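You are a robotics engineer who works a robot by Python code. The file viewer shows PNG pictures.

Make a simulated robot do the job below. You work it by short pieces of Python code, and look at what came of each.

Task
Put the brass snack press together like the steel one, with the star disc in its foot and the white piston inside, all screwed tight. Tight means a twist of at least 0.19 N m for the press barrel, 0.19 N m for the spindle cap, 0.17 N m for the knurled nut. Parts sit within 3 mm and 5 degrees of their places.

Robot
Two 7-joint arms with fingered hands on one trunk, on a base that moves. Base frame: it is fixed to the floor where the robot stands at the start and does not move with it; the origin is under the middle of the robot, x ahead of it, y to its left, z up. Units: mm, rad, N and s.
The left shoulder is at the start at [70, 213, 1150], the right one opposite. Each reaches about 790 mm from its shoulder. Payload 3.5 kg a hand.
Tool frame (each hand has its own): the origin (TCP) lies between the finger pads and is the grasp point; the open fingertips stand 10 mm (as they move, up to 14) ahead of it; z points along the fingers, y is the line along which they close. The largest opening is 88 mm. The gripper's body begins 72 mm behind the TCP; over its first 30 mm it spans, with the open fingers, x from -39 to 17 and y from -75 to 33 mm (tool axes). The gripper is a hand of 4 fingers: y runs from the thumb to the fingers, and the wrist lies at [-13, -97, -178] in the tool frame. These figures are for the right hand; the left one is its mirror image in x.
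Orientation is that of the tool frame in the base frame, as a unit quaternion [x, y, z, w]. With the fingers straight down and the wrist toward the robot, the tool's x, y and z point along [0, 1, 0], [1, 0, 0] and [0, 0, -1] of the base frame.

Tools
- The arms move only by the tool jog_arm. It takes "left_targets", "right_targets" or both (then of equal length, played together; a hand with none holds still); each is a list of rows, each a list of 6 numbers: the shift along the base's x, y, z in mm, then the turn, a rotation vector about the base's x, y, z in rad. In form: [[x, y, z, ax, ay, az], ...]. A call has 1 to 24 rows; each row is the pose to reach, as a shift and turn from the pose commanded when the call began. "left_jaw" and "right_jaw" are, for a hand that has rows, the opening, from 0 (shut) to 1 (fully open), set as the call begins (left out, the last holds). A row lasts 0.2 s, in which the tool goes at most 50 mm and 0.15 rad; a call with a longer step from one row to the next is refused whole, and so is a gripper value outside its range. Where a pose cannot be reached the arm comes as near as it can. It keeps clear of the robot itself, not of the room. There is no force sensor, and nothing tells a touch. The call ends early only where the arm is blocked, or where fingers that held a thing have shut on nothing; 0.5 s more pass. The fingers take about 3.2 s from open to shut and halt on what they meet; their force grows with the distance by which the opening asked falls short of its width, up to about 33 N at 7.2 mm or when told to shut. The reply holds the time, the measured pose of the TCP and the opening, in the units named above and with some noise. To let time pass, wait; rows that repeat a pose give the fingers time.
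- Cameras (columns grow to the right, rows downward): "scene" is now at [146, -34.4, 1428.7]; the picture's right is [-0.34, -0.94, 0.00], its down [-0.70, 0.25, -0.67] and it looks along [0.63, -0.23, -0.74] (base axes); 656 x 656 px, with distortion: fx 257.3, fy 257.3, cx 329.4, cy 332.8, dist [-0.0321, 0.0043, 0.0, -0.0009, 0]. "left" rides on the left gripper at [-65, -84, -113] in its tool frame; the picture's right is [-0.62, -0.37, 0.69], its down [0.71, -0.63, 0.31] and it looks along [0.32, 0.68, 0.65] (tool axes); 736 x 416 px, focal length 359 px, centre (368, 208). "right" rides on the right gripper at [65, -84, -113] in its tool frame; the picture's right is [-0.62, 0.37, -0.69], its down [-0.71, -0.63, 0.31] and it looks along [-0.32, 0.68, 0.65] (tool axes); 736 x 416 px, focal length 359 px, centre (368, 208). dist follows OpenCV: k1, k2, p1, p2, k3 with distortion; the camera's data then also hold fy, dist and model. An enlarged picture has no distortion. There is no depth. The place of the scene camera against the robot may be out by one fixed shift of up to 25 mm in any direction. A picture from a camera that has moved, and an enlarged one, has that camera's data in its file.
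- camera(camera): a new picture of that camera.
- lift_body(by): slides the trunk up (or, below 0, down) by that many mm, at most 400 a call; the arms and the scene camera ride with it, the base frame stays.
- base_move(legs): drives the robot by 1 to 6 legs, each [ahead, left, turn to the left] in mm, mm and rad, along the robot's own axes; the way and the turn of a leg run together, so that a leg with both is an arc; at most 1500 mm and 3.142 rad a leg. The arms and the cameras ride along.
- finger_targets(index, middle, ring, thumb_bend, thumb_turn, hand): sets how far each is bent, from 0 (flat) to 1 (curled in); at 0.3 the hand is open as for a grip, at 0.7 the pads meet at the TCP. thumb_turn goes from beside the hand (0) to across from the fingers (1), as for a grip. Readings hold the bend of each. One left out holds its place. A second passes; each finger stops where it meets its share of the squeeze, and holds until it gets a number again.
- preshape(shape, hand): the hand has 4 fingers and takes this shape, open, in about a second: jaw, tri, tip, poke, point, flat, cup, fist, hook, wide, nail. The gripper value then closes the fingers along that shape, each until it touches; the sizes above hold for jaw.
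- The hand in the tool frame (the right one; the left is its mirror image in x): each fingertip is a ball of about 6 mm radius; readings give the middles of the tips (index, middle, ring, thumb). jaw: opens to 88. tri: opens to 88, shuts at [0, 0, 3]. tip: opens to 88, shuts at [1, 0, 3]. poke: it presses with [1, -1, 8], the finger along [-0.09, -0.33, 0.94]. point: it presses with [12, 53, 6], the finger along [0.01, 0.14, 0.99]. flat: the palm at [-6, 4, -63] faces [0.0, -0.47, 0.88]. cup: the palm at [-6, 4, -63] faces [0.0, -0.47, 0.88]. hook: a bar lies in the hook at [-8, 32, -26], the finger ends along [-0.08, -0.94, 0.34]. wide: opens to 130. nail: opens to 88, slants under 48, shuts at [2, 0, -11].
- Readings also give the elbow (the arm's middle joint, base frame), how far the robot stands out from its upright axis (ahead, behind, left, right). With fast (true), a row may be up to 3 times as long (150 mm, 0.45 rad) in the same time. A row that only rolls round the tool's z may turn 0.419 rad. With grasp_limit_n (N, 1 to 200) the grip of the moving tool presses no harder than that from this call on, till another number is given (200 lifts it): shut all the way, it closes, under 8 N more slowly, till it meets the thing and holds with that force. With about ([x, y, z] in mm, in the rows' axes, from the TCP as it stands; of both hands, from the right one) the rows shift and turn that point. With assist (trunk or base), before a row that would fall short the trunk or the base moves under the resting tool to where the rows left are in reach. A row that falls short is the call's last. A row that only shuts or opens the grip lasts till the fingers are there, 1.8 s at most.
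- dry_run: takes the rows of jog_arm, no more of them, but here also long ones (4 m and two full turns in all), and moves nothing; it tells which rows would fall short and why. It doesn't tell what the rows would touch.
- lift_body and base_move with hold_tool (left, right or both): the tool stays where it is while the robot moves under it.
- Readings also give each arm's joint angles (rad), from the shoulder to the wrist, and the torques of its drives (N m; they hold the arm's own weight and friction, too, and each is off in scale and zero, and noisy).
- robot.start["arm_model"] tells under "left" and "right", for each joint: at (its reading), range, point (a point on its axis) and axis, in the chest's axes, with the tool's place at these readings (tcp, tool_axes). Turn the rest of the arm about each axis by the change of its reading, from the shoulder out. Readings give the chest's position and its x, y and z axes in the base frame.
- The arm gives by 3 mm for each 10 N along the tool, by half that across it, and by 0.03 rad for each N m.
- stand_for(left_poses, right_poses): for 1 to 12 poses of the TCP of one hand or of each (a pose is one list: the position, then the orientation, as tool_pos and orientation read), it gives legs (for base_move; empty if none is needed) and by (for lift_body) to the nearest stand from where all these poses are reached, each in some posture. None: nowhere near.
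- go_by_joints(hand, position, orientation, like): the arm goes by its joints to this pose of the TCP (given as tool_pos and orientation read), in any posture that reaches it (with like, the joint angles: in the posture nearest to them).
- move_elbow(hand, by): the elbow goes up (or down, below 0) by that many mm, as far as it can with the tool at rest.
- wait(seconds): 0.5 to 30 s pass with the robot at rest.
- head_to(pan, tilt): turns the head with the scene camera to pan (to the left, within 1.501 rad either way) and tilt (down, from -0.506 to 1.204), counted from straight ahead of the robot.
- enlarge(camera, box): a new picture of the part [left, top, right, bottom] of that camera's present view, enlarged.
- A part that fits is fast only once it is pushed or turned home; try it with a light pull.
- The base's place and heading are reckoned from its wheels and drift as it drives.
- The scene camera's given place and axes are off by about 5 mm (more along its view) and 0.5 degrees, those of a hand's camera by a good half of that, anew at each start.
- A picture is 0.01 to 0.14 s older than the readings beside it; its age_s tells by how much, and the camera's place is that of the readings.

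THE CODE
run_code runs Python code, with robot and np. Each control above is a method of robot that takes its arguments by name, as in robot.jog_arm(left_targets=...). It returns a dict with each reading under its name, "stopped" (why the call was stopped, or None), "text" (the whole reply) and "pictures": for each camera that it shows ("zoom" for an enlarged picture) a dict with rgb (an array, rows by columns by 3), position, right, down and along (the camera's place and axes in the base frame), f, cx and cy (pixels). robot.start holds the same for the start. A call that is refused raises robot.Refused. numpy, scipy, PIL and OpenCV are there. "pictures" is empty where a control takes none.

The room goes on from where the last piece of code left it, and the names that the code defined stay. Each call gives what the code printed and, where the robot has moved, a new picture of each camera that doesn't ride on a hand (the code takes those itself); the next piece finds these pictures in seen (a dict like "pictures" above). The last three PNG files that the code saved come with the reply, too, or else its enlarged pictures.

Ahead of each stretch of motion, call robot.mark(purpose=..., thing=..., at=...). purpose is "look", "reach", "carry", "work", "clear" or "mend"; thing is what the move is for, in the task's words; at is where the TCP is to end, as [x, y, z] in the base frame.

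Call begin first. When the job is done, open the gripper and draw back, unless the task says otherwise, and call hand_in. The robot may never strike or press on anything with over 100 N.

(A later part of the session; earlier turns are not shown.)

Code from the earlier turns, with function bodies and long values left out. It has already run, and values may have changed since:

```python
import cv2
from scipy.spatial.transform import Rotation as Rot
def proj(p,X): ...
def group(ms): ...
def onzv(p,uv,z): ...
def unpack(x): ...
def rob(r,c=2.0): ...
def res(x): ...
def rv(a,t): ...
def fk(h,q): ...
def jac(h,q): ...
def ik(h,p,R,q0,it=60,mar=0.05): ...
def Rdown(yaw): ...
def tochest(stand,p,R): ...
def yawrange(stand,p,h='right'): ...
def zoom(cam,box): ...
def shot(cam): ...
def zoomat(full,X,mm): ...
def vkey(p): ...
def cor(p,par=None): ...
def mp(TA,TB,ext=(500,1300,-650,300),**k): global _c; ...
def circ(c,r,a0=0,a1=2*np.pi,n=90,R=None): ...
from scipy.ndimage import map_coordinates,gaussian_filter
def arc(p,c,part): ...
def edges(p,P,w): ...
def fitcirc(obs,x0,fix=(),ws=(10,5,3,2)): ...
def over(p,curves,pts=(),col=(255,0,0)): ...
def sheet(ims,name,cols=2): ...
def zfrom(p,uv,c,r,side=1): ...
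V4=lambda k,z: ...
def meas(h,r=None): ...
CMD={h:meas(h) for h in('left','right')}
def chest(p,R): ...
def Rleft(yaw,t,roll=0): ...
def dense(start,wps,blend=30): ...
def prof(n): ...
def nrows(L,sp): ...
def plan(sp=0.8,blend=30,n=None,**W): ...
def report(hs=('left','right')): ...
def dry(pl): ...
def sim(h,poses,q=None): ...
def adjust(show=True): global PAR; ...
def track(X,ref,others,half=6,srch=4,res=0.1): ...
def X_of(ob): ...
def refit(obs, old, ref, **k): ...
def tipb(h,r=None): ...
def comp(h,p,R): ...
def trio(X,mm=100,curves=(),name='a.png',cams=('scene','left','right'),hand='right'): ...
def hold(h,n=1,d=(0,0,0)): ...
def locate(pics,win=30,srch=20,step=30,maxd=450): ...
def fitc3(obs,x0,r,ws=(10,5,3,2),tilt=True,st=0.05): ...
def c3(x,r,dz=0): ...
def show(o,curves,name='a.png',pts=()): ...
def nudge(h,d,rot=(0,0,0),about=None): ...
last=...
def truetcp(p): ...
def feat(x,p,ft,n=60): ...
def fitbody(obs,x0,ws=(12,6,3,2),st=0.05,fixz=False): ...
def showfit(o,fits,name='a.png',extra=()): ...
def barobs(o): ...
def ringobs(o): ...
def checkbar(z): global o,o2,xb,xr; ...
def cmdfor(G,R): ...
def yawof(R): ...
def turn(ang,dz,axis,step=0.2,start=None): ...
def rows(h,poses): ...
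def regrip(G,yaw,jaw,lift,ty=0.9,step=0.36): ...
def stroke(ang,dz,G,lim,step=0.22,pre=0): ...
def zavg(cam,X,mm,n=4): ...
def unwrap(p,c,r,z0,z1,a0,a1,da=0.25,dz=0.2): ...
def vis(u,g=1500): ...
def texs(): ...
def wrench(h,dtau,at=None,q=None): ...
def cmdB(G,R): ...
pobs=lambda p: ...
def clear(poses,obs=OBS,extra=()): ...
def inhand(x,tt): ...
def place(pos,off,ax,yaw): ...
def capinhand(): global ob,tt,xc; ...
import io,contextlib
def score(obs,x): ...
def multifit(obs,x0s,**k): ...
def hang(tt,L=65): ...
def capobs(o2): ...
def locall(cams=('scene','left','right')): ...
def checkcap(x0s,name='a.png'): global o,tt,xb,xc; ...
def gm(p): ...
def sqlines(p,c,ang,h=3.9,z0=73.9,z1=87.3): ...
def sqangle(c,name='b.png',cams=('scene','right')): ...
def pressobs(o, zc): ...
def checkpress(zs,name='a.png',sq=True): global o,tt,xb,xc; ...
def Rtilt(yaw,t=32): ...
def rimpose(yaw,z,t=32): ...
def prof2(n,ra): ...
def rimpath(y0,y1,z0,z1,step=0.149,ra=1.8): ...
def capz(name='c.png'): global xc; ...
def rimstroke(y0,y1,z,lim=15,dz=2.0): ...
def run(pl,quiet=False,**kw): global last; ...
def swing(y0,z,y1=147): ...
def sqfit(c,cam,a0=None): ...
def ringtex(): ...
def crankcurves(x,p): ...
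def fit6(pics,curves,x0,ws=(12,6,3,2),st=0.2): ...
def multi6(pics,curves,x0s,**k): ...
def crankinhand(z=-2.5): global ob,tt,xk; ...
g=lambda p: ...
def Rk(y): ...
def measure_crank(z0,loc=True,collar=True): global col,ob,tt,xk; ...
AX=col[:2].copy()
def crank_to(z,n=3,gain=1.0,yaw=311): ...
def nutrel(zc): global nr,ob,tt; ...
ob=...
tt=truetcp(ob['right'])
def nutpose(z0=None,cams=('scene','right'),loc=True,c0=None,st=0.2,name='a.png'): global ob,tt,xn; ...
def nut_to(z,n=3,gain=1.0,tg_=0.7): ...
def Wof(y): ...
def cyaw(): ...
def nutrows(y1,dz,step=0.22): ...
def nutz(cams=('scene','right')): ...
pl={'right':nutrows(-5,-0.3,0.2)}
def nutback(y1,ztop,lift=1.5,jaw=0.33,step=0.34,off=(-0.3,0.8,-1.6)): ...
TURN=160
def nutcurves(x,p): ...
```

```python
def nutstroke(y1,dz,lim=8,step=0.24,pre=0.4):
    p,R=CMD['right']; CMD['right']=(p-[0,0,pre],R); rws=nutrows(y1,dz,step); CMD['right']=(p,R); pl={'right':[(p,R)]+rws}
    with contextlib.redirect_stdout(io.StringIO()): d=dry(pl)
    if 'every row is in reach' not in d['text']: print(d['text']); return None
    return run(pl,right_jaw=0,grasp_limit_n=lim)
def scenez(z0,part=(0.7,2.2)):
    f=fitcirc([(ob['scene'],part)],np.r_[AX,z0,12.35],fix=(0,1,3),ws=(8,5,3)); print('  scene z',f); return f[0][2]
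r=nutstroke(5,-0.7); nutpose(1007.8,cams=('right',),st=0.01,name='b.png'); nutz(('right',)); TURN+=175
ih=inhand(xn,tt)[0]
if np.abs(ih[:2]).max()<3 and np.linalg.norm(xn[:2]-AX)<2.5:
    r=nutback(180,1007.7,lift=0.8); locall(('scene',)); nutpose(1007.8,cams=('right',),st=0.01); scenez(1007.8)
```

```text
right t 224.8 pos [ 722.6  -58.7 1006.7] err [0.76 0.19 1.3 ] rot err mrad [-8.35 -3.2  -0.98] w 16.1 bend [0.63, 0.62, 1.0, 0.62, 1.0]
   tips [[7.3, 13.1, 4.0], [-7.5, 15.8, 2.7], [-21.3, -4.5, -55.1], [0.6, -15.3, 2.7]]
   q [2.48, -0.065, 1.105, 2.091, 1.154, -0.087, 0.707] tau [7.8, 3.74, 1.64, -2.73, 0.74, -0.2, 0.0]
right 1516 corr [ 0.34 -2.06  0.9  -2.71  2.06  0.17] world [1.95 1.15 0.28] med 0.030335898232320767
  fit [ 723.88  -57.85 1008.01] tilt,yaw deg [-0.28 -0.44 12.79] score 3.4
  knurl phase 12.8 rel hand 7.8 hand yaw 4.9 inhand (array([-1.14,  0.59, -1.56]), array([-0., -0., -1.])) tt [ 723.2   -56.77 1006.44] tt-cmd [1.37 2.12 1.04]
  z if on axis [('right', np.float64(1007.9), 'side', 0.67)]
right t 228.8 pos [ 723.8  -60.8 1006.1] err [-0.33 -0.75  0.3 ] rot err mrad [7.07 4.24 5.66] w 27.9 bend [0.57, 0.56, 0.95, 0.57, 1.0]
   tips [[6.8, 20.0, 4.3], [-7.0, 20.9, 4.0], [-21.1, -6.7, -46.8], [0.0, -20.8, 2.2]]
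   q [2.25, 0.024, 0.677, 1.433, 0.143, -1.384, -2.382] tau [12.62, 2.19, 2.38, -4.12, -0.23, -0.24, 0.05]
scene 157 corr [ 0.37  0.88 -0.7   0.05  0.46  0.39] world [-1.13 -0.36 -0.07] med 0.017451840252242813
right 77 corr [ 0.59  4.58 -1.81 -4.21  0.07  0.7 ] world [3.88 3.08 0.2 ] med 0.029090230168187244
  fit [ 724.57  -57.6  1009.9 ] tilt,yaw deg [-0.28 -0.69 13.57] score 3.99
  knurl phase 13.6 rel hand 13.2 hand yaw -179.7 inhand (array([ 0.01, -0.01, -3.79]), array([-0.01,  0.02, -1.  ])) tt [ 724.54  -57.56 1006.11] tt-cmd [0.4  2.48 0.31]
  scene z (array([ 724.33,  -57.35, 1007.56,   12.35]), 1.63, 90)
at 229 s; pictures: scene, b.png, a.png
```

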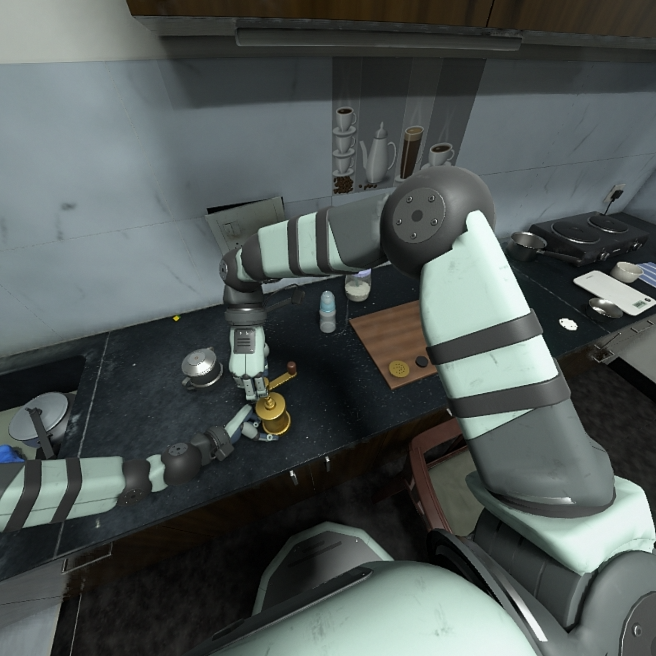

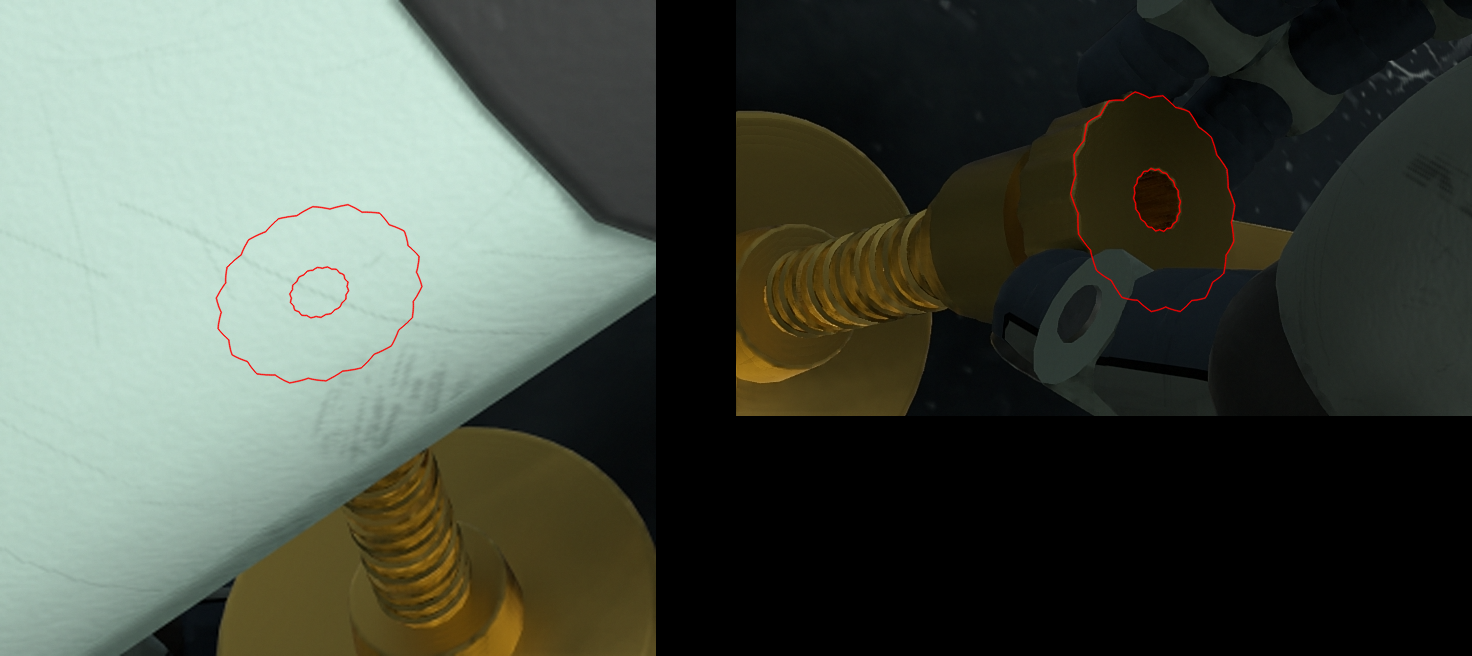

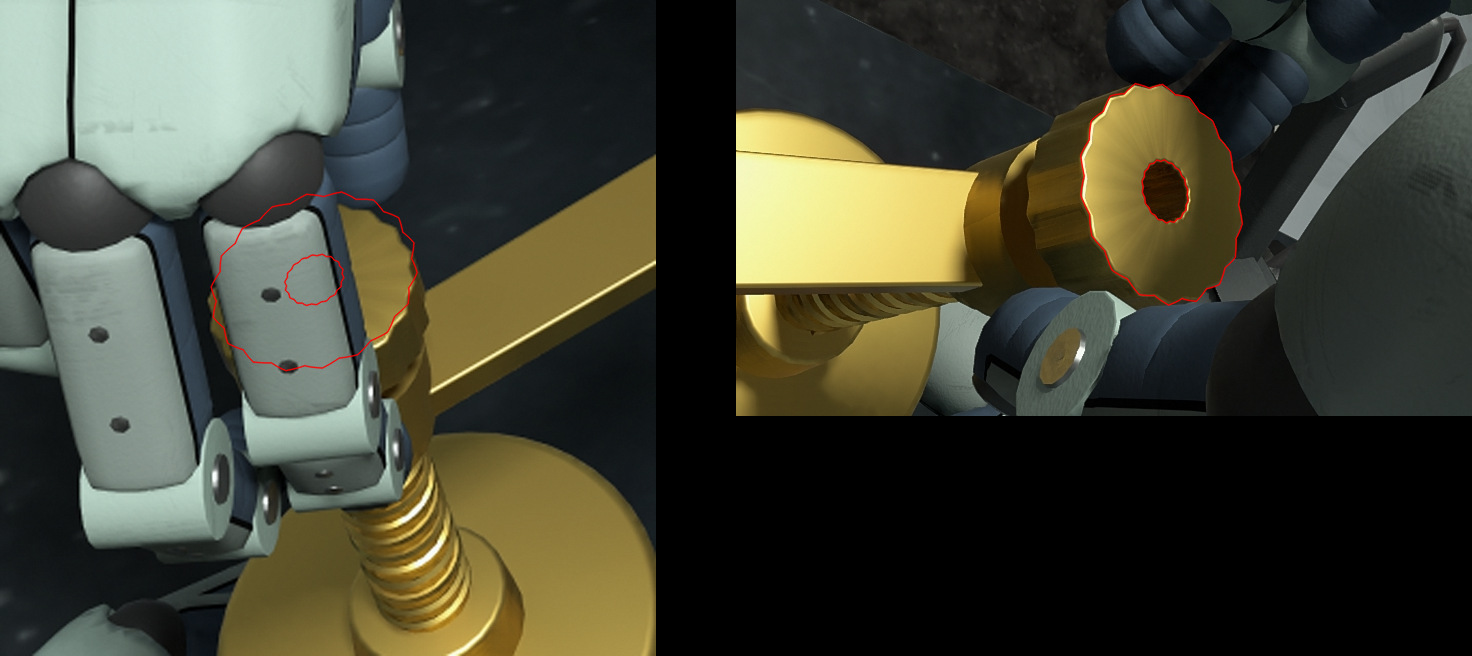

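```python
def nutgap(name='a.png',part=None):
    global ob
    ob=trio(np.r_[AX,998],50,hand=None,cams=('scene','right')); res={}; ims=[]
    for cam in('scene','right'):
        p=ob[cam]; c=cor(p); G=np.minimum(np.sqrt(gm(p)),4); best=(-1,)
        side=np.cross(np.r_[AX,0]-np.r_[c['position'][:2],0],[0,0,1]); side/=np.linalg.norm(side)
        hsv=cv2.cvtColor(p['rgb'],cv2.COLOR_RGB2HSV); m=cv2.dilate(((hsv[...,0]>12)&(hsv[...,0]<32)&(hsv[...,1]>90)).astype(np.uint8),np.ones((5,5),np.uint8)); G=G*m
        for z in np.arange(1003,1011,0.15):
            for s in np.arange(-0.9,0.91,0.15):
                for a in np.arange(0,20,2.):
                    x=np.r_[np.r_[AX,z]+side*s,0,0,np.radians(a)]; sc=map_coordinates(G,proj(c,np.vstack(nutcurves(x,c))).T[::-1],order=1).mean()
                    if sc>best[0]: best=(sc,x,s)
        hb=max(((map_coordinates(G,proj(c,circ(np.r_[AX,z]+side*s,10.5,*arc(c,np.r_[AX,z],(-1.6,1.6)))).T[::-1],order=1).mean(),z,s) for z in np.arange(989.5,995,0.1) for s in np.arange(-1.2,1.21,0.1)))
        print(cam,'nut z %.2f side %.2f phase %.0f sc %.2f | hub z %.2f side %.2f sc %.2f | diff %.2f'%(best[1][2],best[2],np.degrees(best[1][5]),best[0],hb[1],hb[2],hb[0],best[1][2]-hb[1]))
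        ims.append(over(p,nutcurves(best[1],c)+[circ(np.r_[AX,hb[1]]+side*hb[2],10.5,*arc(c,np.r_[AX,0],(-1.6,1.6)))])); res[cam]=best[1]
    sheet(ims,name); return res
res=nutgap()
```

```text
scene nut z 1007.95 side -0.45 phase 14 sc 1.57 | hub z 994.80 side 1.20 sc 1.46 | diff 13.15
right nut z 1009.45 side 0.00 phase 14 sc 3.77 | hub z 992.30 side 0.00 sc 2.30 | diff 17.15
at 229 s; pictures: a.png
```

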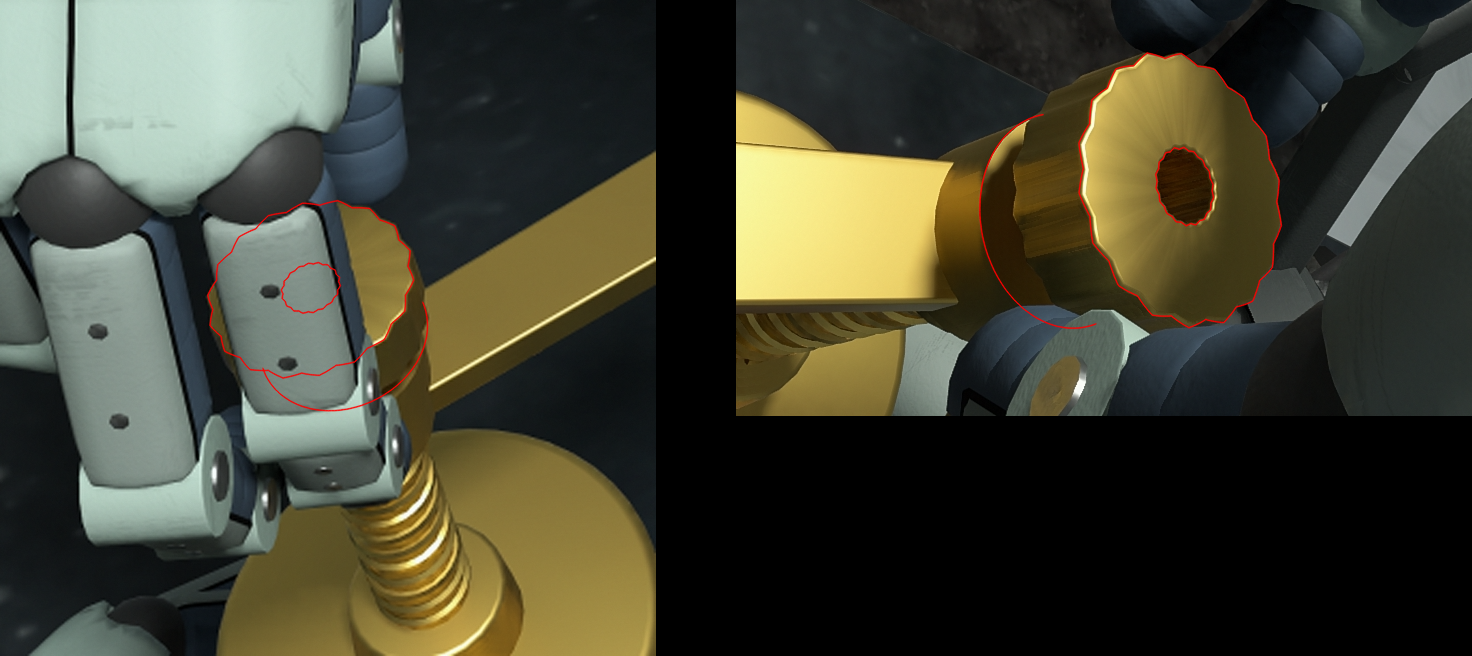

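```python
xn=multi6([ob['scene'],ob['right']],nutcurves,[np.r_[AX+[-0.6,0.3],1008.6,0,0,np.radians(14)]],ws=(4,3,2),st=0.01)
WY=[(-20,1.6,1.7),(80,1.3,1.7),(130,1.2,1.9),(160,0.9,2.4),(200,0.4,2.4)]
def cycle(zend,y1=-8,yb=165,lim=8):
    global TURN
    y0=cyaw(); r=nutstroke(y1,-0.5,lim=lim,pre=0.0); nutpose(zend,cams=('right',),st=0.01,name='b.png'); nutz(('right',)); TURN+=y0-y1-3
    ih=inhand(xn,tt)[0]
    if np.abs(ih[:2]).max()<3 and np.linalg.norm(xn[:2]-AX)<2.5:
        r=nutback(yb,zend,lift=0.6); nutpose(zend,st=0.02); nutz(); print('TURN',TURN)
cycle(1007.9)
```

```text
fit [ 723.71  -57.01 1008.93] tilt,yaw deg [ 0.24 -0.64 14.54] score 3.27
right t 233.5 pos [ 721.4  -58.9 1005. ] err [-0.97 -0.21 -0.3 ] rot err mrad [-2.82  0.2  -0.47] w 18.3 bend [0.63, 0.61, 1.0, 0.61, 1.0]
   tips [[7.1, 12.7, 3.4], [-7.2, 14.2, 4.6], [-21.1, -4.2, -56.3], [0.3, -15.1, 2.1]]
   q [2.498, -0.162, 1.082, 2.002, 1.196, -0.229, 0.887] tau [9.35, 5.61, 1.83, -2.93, 0.85, 0.13, 0.04]
right 1568 corr [-0.49 -0.95  0.7  -1.12  2.81 -0.36] world [ 0.99  0.62 -0.51] med 0.020292715600495594
  fit [ 724.15  -57.77 1007.11] tilt,yaw deg [-0.31 -0.16  4.85] score 3.4
  knurl phase 4.9 rel hand 12.9 hand yaw -8.0 inhand (array([-1.45,  0.9 , -2.14]), array([ 0., -0., -1.])) tt [ 723.46  -56.22 1004.96] tt-cmd [ 1.09  2.47 -0.34]
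  z if on axis [('right', np.float64(1007.29), 'side', 0.43)]
right t 237.6 pos [ 723.9  -60.8 1006.7] err [-0.29 -0.56  0.7 ] rot err mrad [4.39 0.85 2.39] w 29.4 bend [0.57, 0.57, 0.95, 0.56, 1.0]
   tips [[7.3, 20.5, 4.0], [-7.1, 21.0, 3.0], [-21.4, -6.5, -47.5], [0.1, -21.4, 2.4]]
   q [2.25, 0.145, 0.735, 1.531, 0.155, -1.229, -2.159] tau [13.19, 1.52, 3.1, -3.43, -0.34, -0.13, 0.05]
scene 139 corr [ 0.39  0.84 -0.65 -0.02  0.38  0.4 ] world [-1.07 -0.38 -0.07] med 0.01855794752540805
right 97 corr [ 2.44  5.67 -0.74 -0.2   2.91  0.7 ] world [4.43 4.33 0.46] med 0.02780371239532611
  fit [ 724.2   -56.97 1007.79] tilt,yaw deg [ 0.44 -0.26  8.69] score 3.68
  knurl phase 8.7 rel hand 3.5 hand yaw 165.1 inhand (array([-1.72,  0.97, -1.82]), array([ 0.,  0., -1.])) tt [ 724.7   -58.88 1005.95] tt-cmd [ 0.5   1.37 -0.05]
  z if on axis [('scene', np.float64(1007.86), 'side', 0.39), ('right', np.float64(1008.17), 'side', 0.12)]
TURN 520.0
at 238 s; pictures: scene, b.png, a.png
```

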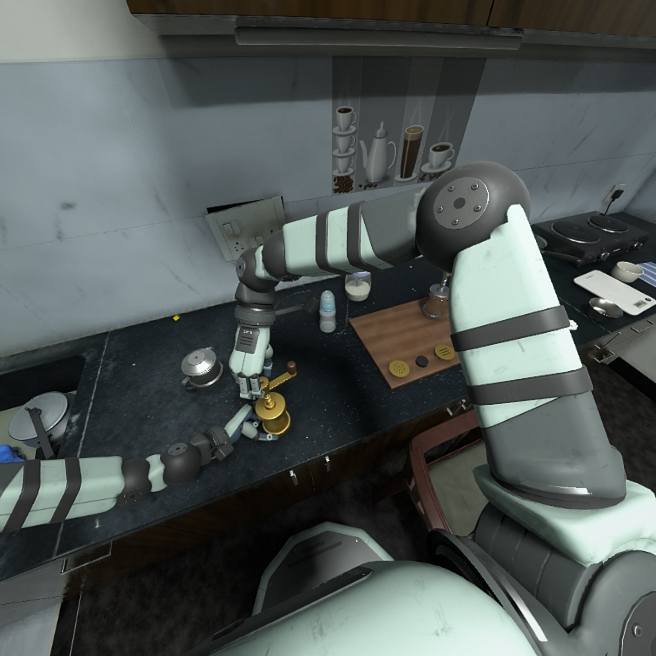

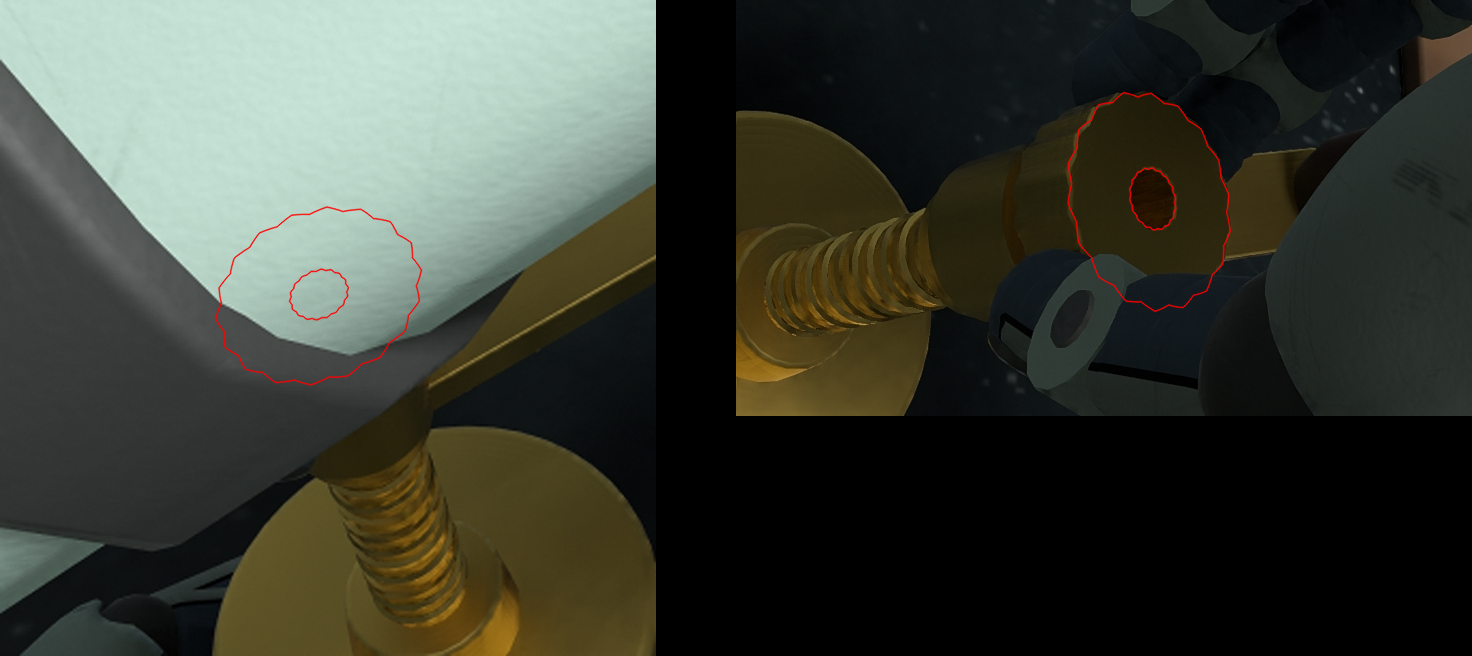

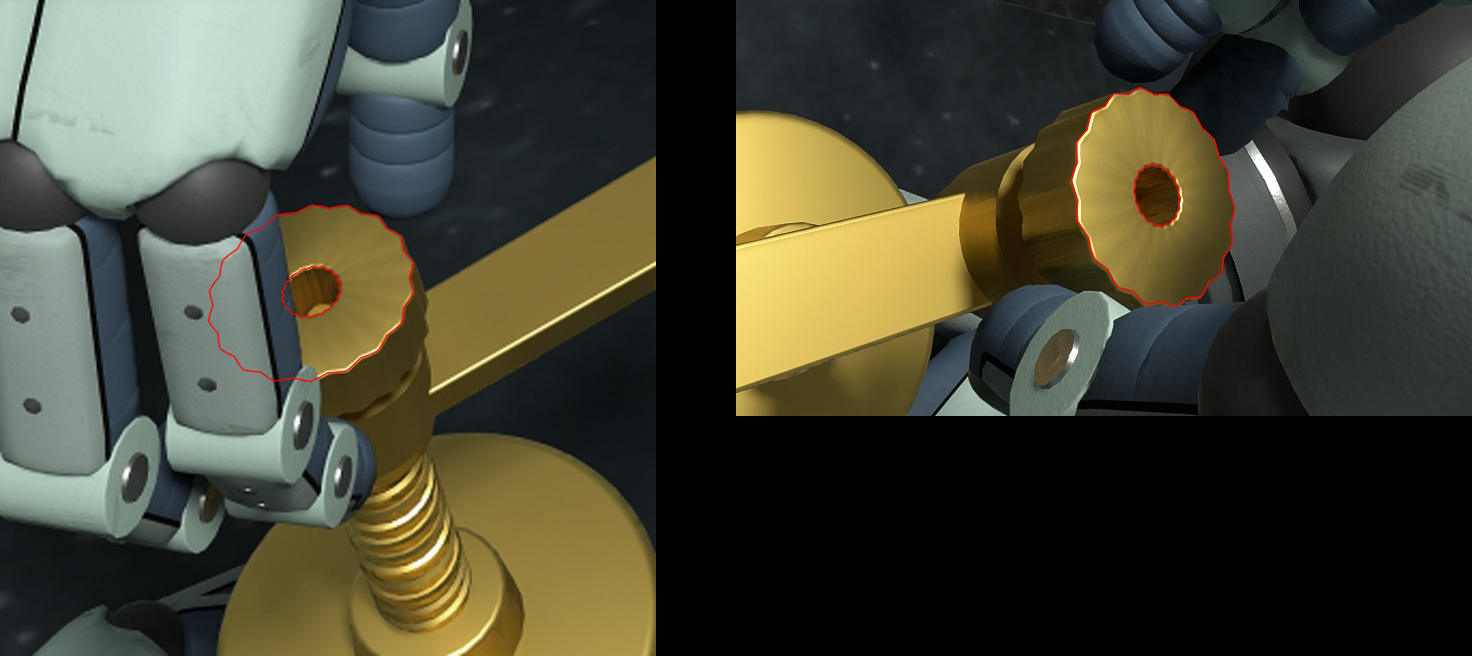

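```python
AX=np.array([724.15,-57.2])
def nutstroke(y1,dz,lim=8,step=0.24,pre=0.0,jaw=0.12):
    p,R=CMD['right']; CMD['right']=(p-[0,0,pre],R); rws=nutrows(y1,dz,step); CMD['right']=(p,R); pl={'right':[(p,R)]+rws}
    with contextlib.redirect_stdout(io.StringIO()): d=dry(pl)
    if 'every row is in reach' not in d['text']: print(d['text']); return None
    return run(pl,right_jaw=jaw,grasp_limit_n=lim)
WY=[(-20,1.4,1.9),(80,1.2,1.7),(130,1.1,1.8),(160,0.7,1.9),(200,0.3,2.1)]
cycle(1007.2)
```

```text
right t 242.1 pos [ 721.4  -57.7 1006.4] err [-0.55  0.35  0.9 ] rot err mrad [-8.46  0.59  2.35] w 18.2 bend [0.64, 0.61, 1.0, 0.61, 1.0]
   tips [[7.9, 13.5, 3.0], [-6.9, 16.3, 2.2], [-20.3, -4.2, -55.0], [-0.7, -16.1, 2.4]]
   q [2.498, -0.166, 1.086, 2.0, 1.196, -0.232, 0.881] tau [9.01, 5.36, 1.67, -2.8, 0.57, 0.04, -0.04]
right 1566 corr [-1.31 -1.1   0.35 -2.12  2.4   2.62] world [ 0.64  1.4  -0.81] med 0.03083461677672179
  fit [ 723.01  -58.21 1007.18] tilt,yaw deg [ 0.61 -0.58 17.54] score 3.45
  knurl phase 17.5 rel hand 5.4 hand yaw -7.9 inhand (array([-2.72,  0.66, -1.76]), array([-0.02, -0.01, -1.  ])) tt [ 722.73  -55.44 1005.4 ] tt-cmd [ 0.78  2.61 -0.1 ]
  z if on axis [('right', np.float64(1007.14), 'side', 1.52)]
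right t 246.2 pos [ 722.7  -59.7 1006.2] err [-1.5  -0.08  0.9 ] rot err mrad [ 6.83 -2.33  3.61] w 29.1 bend [0.57, 0.57, 0.95, 0.56, 1.0]
   tips [[6.1, 20.6, 4.0], [-6.1, 22.0, 3.9], [-20.3, -5.9, -47.8], [0.2, -20.3, 1.6]]
   q [2.251, 0.14, 0.735, 1.532, 0.152, -1.223, -2.155] tau [12.99, 2.16, 3.24, -3.65, -0.26, -0.13, 0.07]
scene 142 corr [ 0.38  0.75 -0.63 -0.06  0.36  0.4 ] world [-0.98 -0.37 -0.04] med 0.015725414279786836
right 97 corr [ 1.42  5.45 -0.55  0.38  2.21  1.26] world [ 4.36  3.61 -0.27] med 0.02281719571947525
  fit [ 724.14  -57.32 1007.12] tilt,yaw deg [ 0.48 -0.23 -2.76] score 3.79
  knurl phase 17.2 rel hand 12.0 hand yaw 165.2 inhand (array([-0.37,  0.32, -1.53]), array([ 0.,  0., -1.])) tt [ 724.36  -57.74 1005.58] tt-cmd [0.16 1.88 0.28]
  z if on axis [('scene', np.float64(1007.02), 'side', 0.1), ('right', np.float64(1007.03), 'side', 0.08)]
TURN 690.0
at 246 s; pictures: scene, b.png, a.png
```

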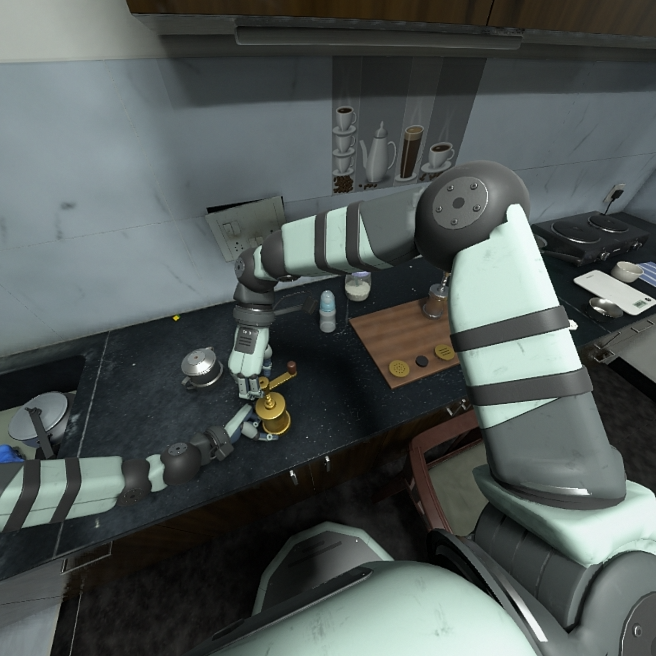

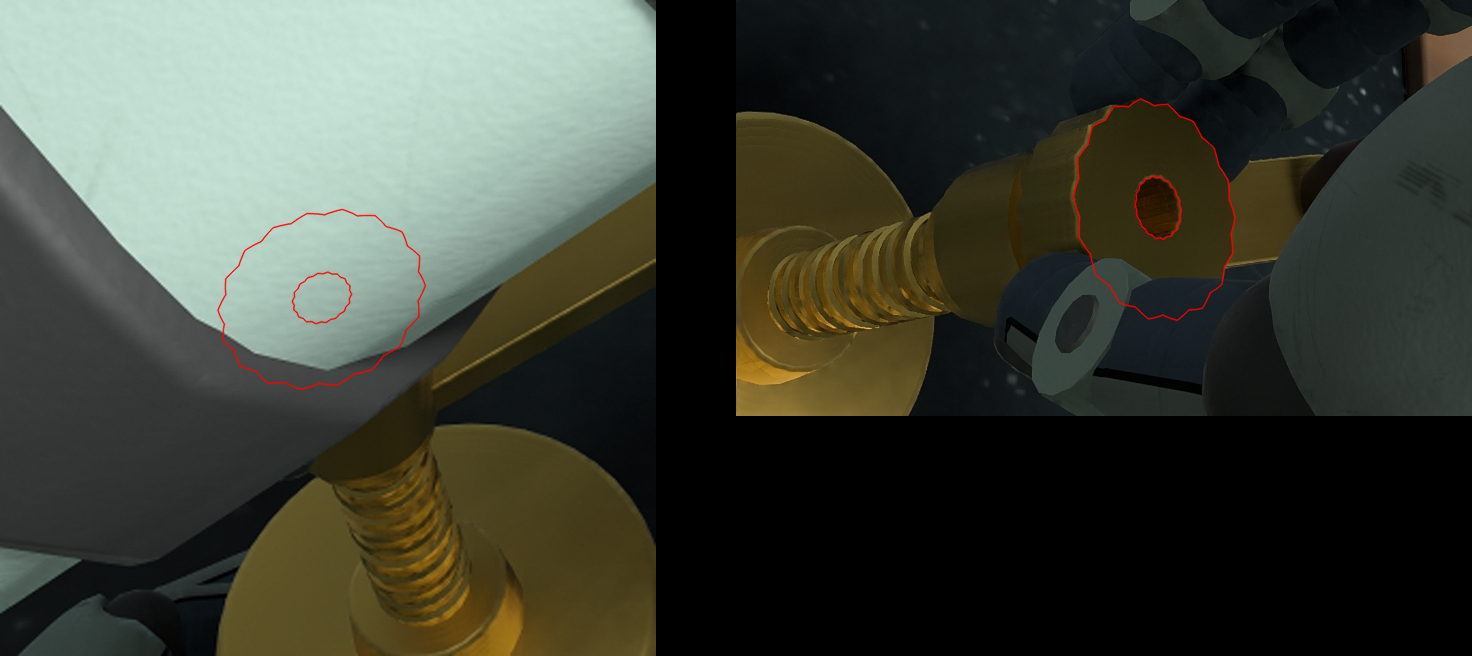

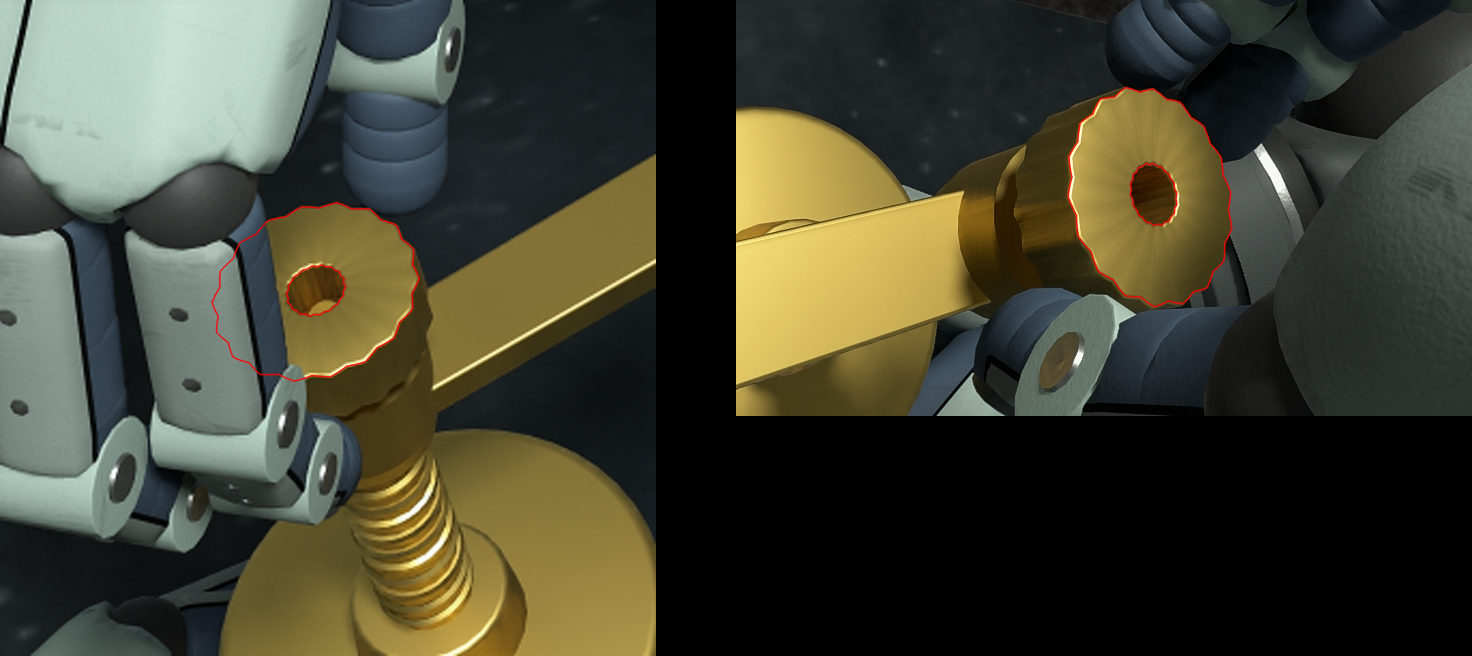

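```python
WY=[(-20,1.2,2.4),(80,1.2,1.8),(130,1.0,1.8),(160,0.5,1.9),(200,0.3,2.1)]
cycle(1006.5)
```

```text
right t 250.4 pos [ 721.6  -61.4 1004. ] err [-0.77 -2.3  -0.8 ] rot err mrad [-5.84 -2.43 -0.47] w 18.5 bend [0.62, 0.62, 1.0, 0.6, 1.0]
   tips [[8.6, 13.6, 3.9], [-7.9, 13.3, 3.2], [-20.8, -4.2, -55.1], [0.0, -16.3, 1.9]]
   q [2.484, -0.154, 1.096, 2.005, 1.216, -0.218, 0.883] tau [9.14, 4.79, 1.76, -3.4, 0.88, 0.01, 0.01]
right 1552 corr [-0.68 -0.91  0.05 -1.45  2.5  -0.07] world [ 0.5   1.   -0.23] med 0.026867424739363682
  fit [ 723.56  -57.54 1007.15] tilt,yaw deg [ 0.81 -0.16  8.55] score 3.54
  knurl phase 8.5 rel hand 16.6 hand yaw -8.0 inhand (array([ 0.  ,  0.24, -2.44]), array([-0.02,  0.  , -1.  ])) tt [ 723.33  -57.52 1004.71] tt-cmd [ 0.96  1.58 -0.09]
  z if on axis [('right', np.float64(1006.97), 'side', 0.65)]
right t 254.6 pos [ 722.9  -61.4 1005.7] err [-1.47 -1.78  1.1 ] rot err mrad [ 8.78  1.7  -2.  ] w 30.1 bend [0.57, 0.56, 0.95, 0.56, 1.0]
   tips [[7.2, 20.9, 3.1], [-6.8, 20.0, 3.9], [-20.8, -5.9, -46.7], [0.1, -22.1, 1.9]]
   q [2.243, 0.148, 0.75, 1.527, 0.19, -1.225, -2.178] tau [12.93, 2.04, 3.12, -3.47, -0.32, -0.14, 0.06]
scene 139 corr [ 0.42  0.82 -0.67  0.03  0.4   0.41] world [-1.06 -0.4  -0.04] med 0.01799807216085782
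right 95 corr [ 1.17  6.45 -0.09  0.1   1.91  1.37] world [ 4.94  4.17 -1.06] med 0.025431392780727664
  fit [ 724.02  -57.44 1006.97] tilt,yaw deg [ 0.39 -0.43  7.89] score 3.76
  knurl phase 7.9 rel hand 3.0 hand yaw 164.9 inhand (array([-0.48,  1.42, -1.85]), array([ 0.  ,  0.01, -1.  ])) tt [ 725.26  -58.25 1005.11] tt-cmd [0.89 1.37 0.51]
  z if on axis [('scene', np.float64(1006.64), 'side', 0.15), ('right', np.float64(1006.86), 'side', 0.25)]
TURN 860.0
at 255 s; pictures: scene, b.png, a.png
```

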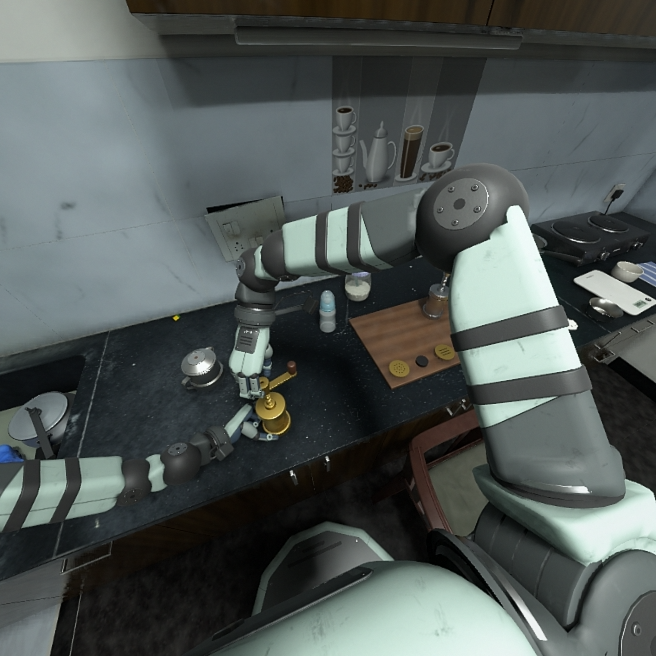

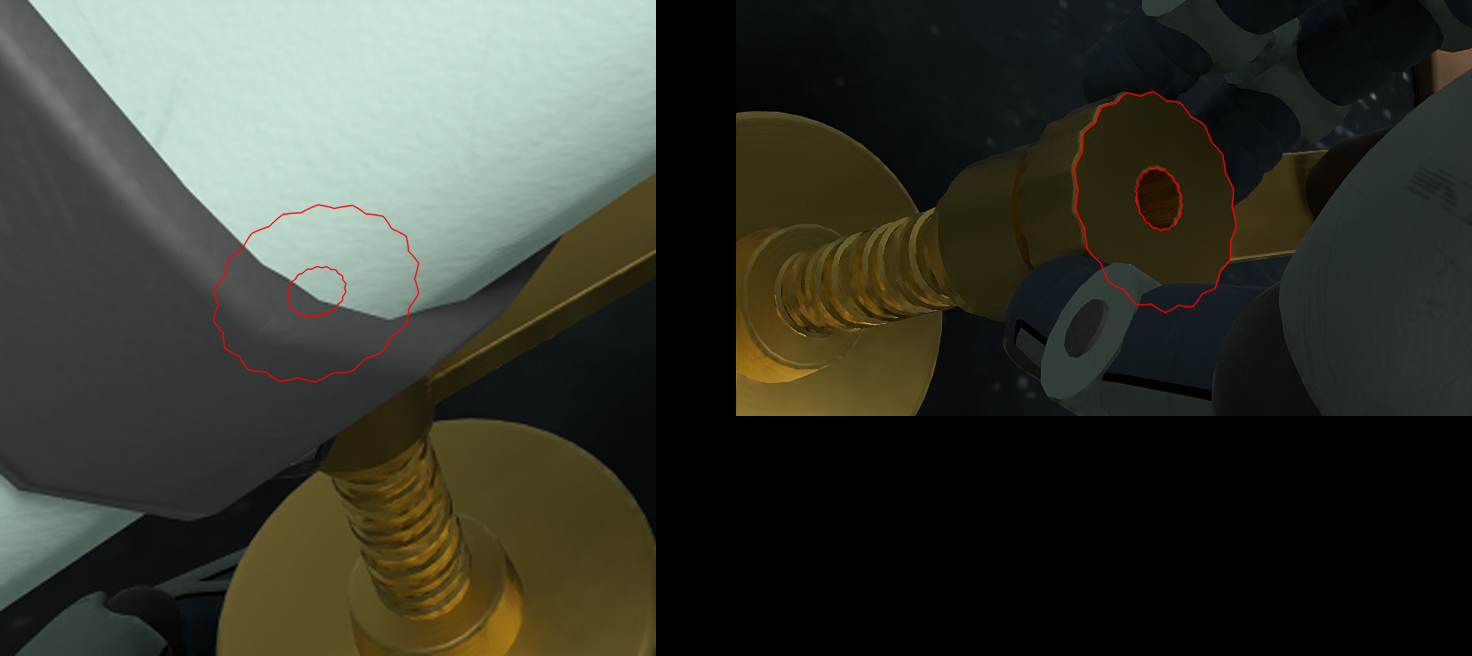

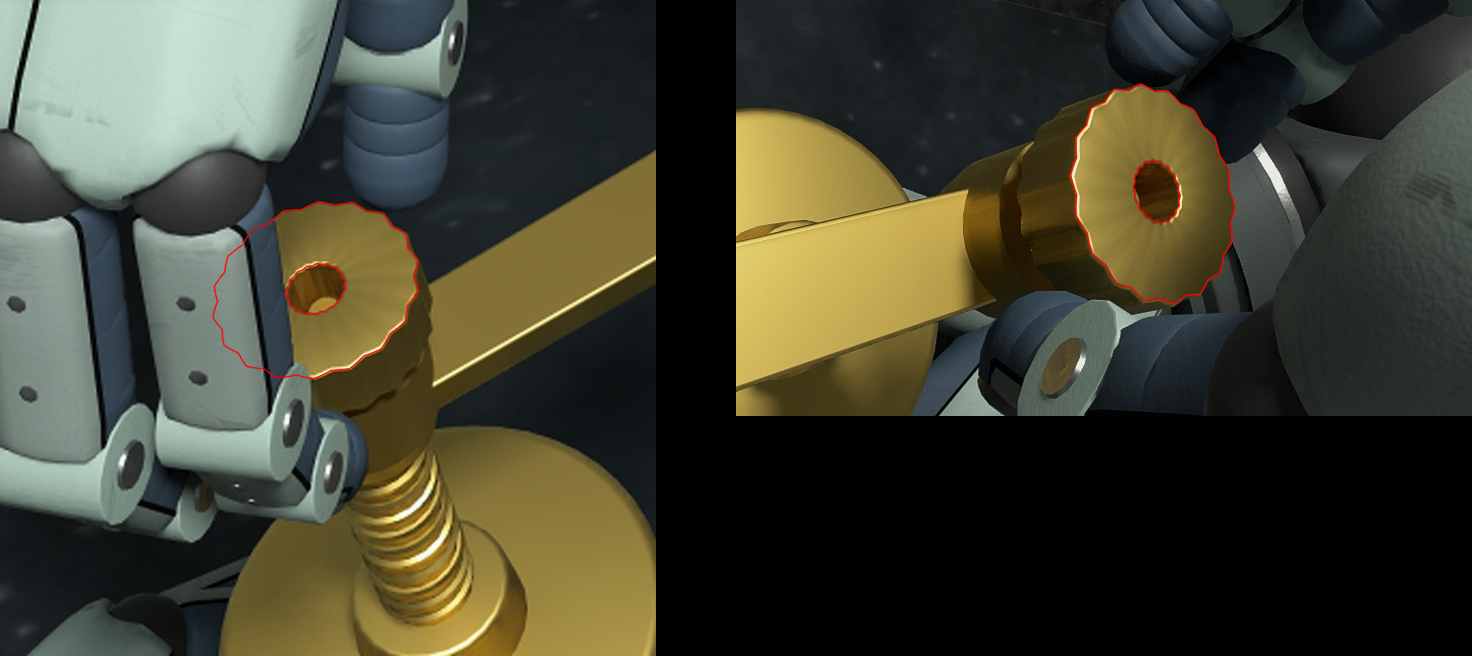

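```python
def quicknut(z,name='b.png'):
    with contextlib.redirect_stdout(io.StringIO()): nutpose(z,cams=('right',),st=0.01,name=name)
    Rm=meas('right')[1]; rel=(np.degrees(xn[5])-yawof(Rm))%20; ih=inhand(xn,tt)[0]
    re=Rot.from_matrix(Rm@CMD['right'][1].T).as_rotvec()*1000; le=Rot.from_matrix(meas('left')[1]@CMD['left'][1].T).as_rotvec()*1000
    print('yaw %.0f rel %.1f phase %.1f'%(cyaw(),rel,np.degrees(xn[5])%20),'nut',xn[:3],'ih',ih,'rotz %.1f'%re[2],'w',last['right_grip_width'],'tau567',last['right_joint torques'][4:],'left rot',le)
    return rel,ih
def careful(z,ys,lim=8,jaw=0.12):
    global TURN
    rel0,ih0=quicknut(z)
    for i,y in enumerate(ys):
        dy=cyaw()-y; dz=-dy/360; z+=dz
        rws=nutrows(y,dz,0.24)
        run({'right':([CMD['right']] if i==0 else [])+rws},quiet=True,right_jaw=jaw,grasp_limit_n=lim); TURN+=dy
        rel,ih=quicknut(z); lag=(rel-rel0+6)%20-6
        if last['stopped'] or abs(lag)>(7 if i==0 else 4) or abs(ih[0])>2.5 or abs(ih[0]-ih0[0])>1.6 or np.linalg.norm(xn[:2]-AX)>2.2: print('HALT lag',lag); return False
        rel0,ih0=rel,ih
    return True
ok=careful(1006.8,[112,72,32,-8]); print(TURN)
if ok:
    r=nutback(165,1006.3,lift=0.5); nutpose(1006.3,st=0.02); nutz()
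```

```text
yaw 165 rel 2.4 phase 7.3 nut [ 724.96  -58.42 1008.26] ih [ 0.19  0.36 -3.15] rotz -2.0 w 30.1 tau567 [-0.32, -0.14, 0.06] left rot [ -0.43 -10.24  -2.49]
yaw 112 rel 10.0 phase 1.9 nut [ 724.1   -58.1  1007.49] ih [-0.22 -0.29 -3.07] rotz -1.7 w 19.5 tau567 [-0.46, 0.18, 0.04] left rot [ 0.69 -7.64 -0.59]
HALT lag 7.587924731065414
913.0
at 257 s; pictures: scene, a.png, b.png
```

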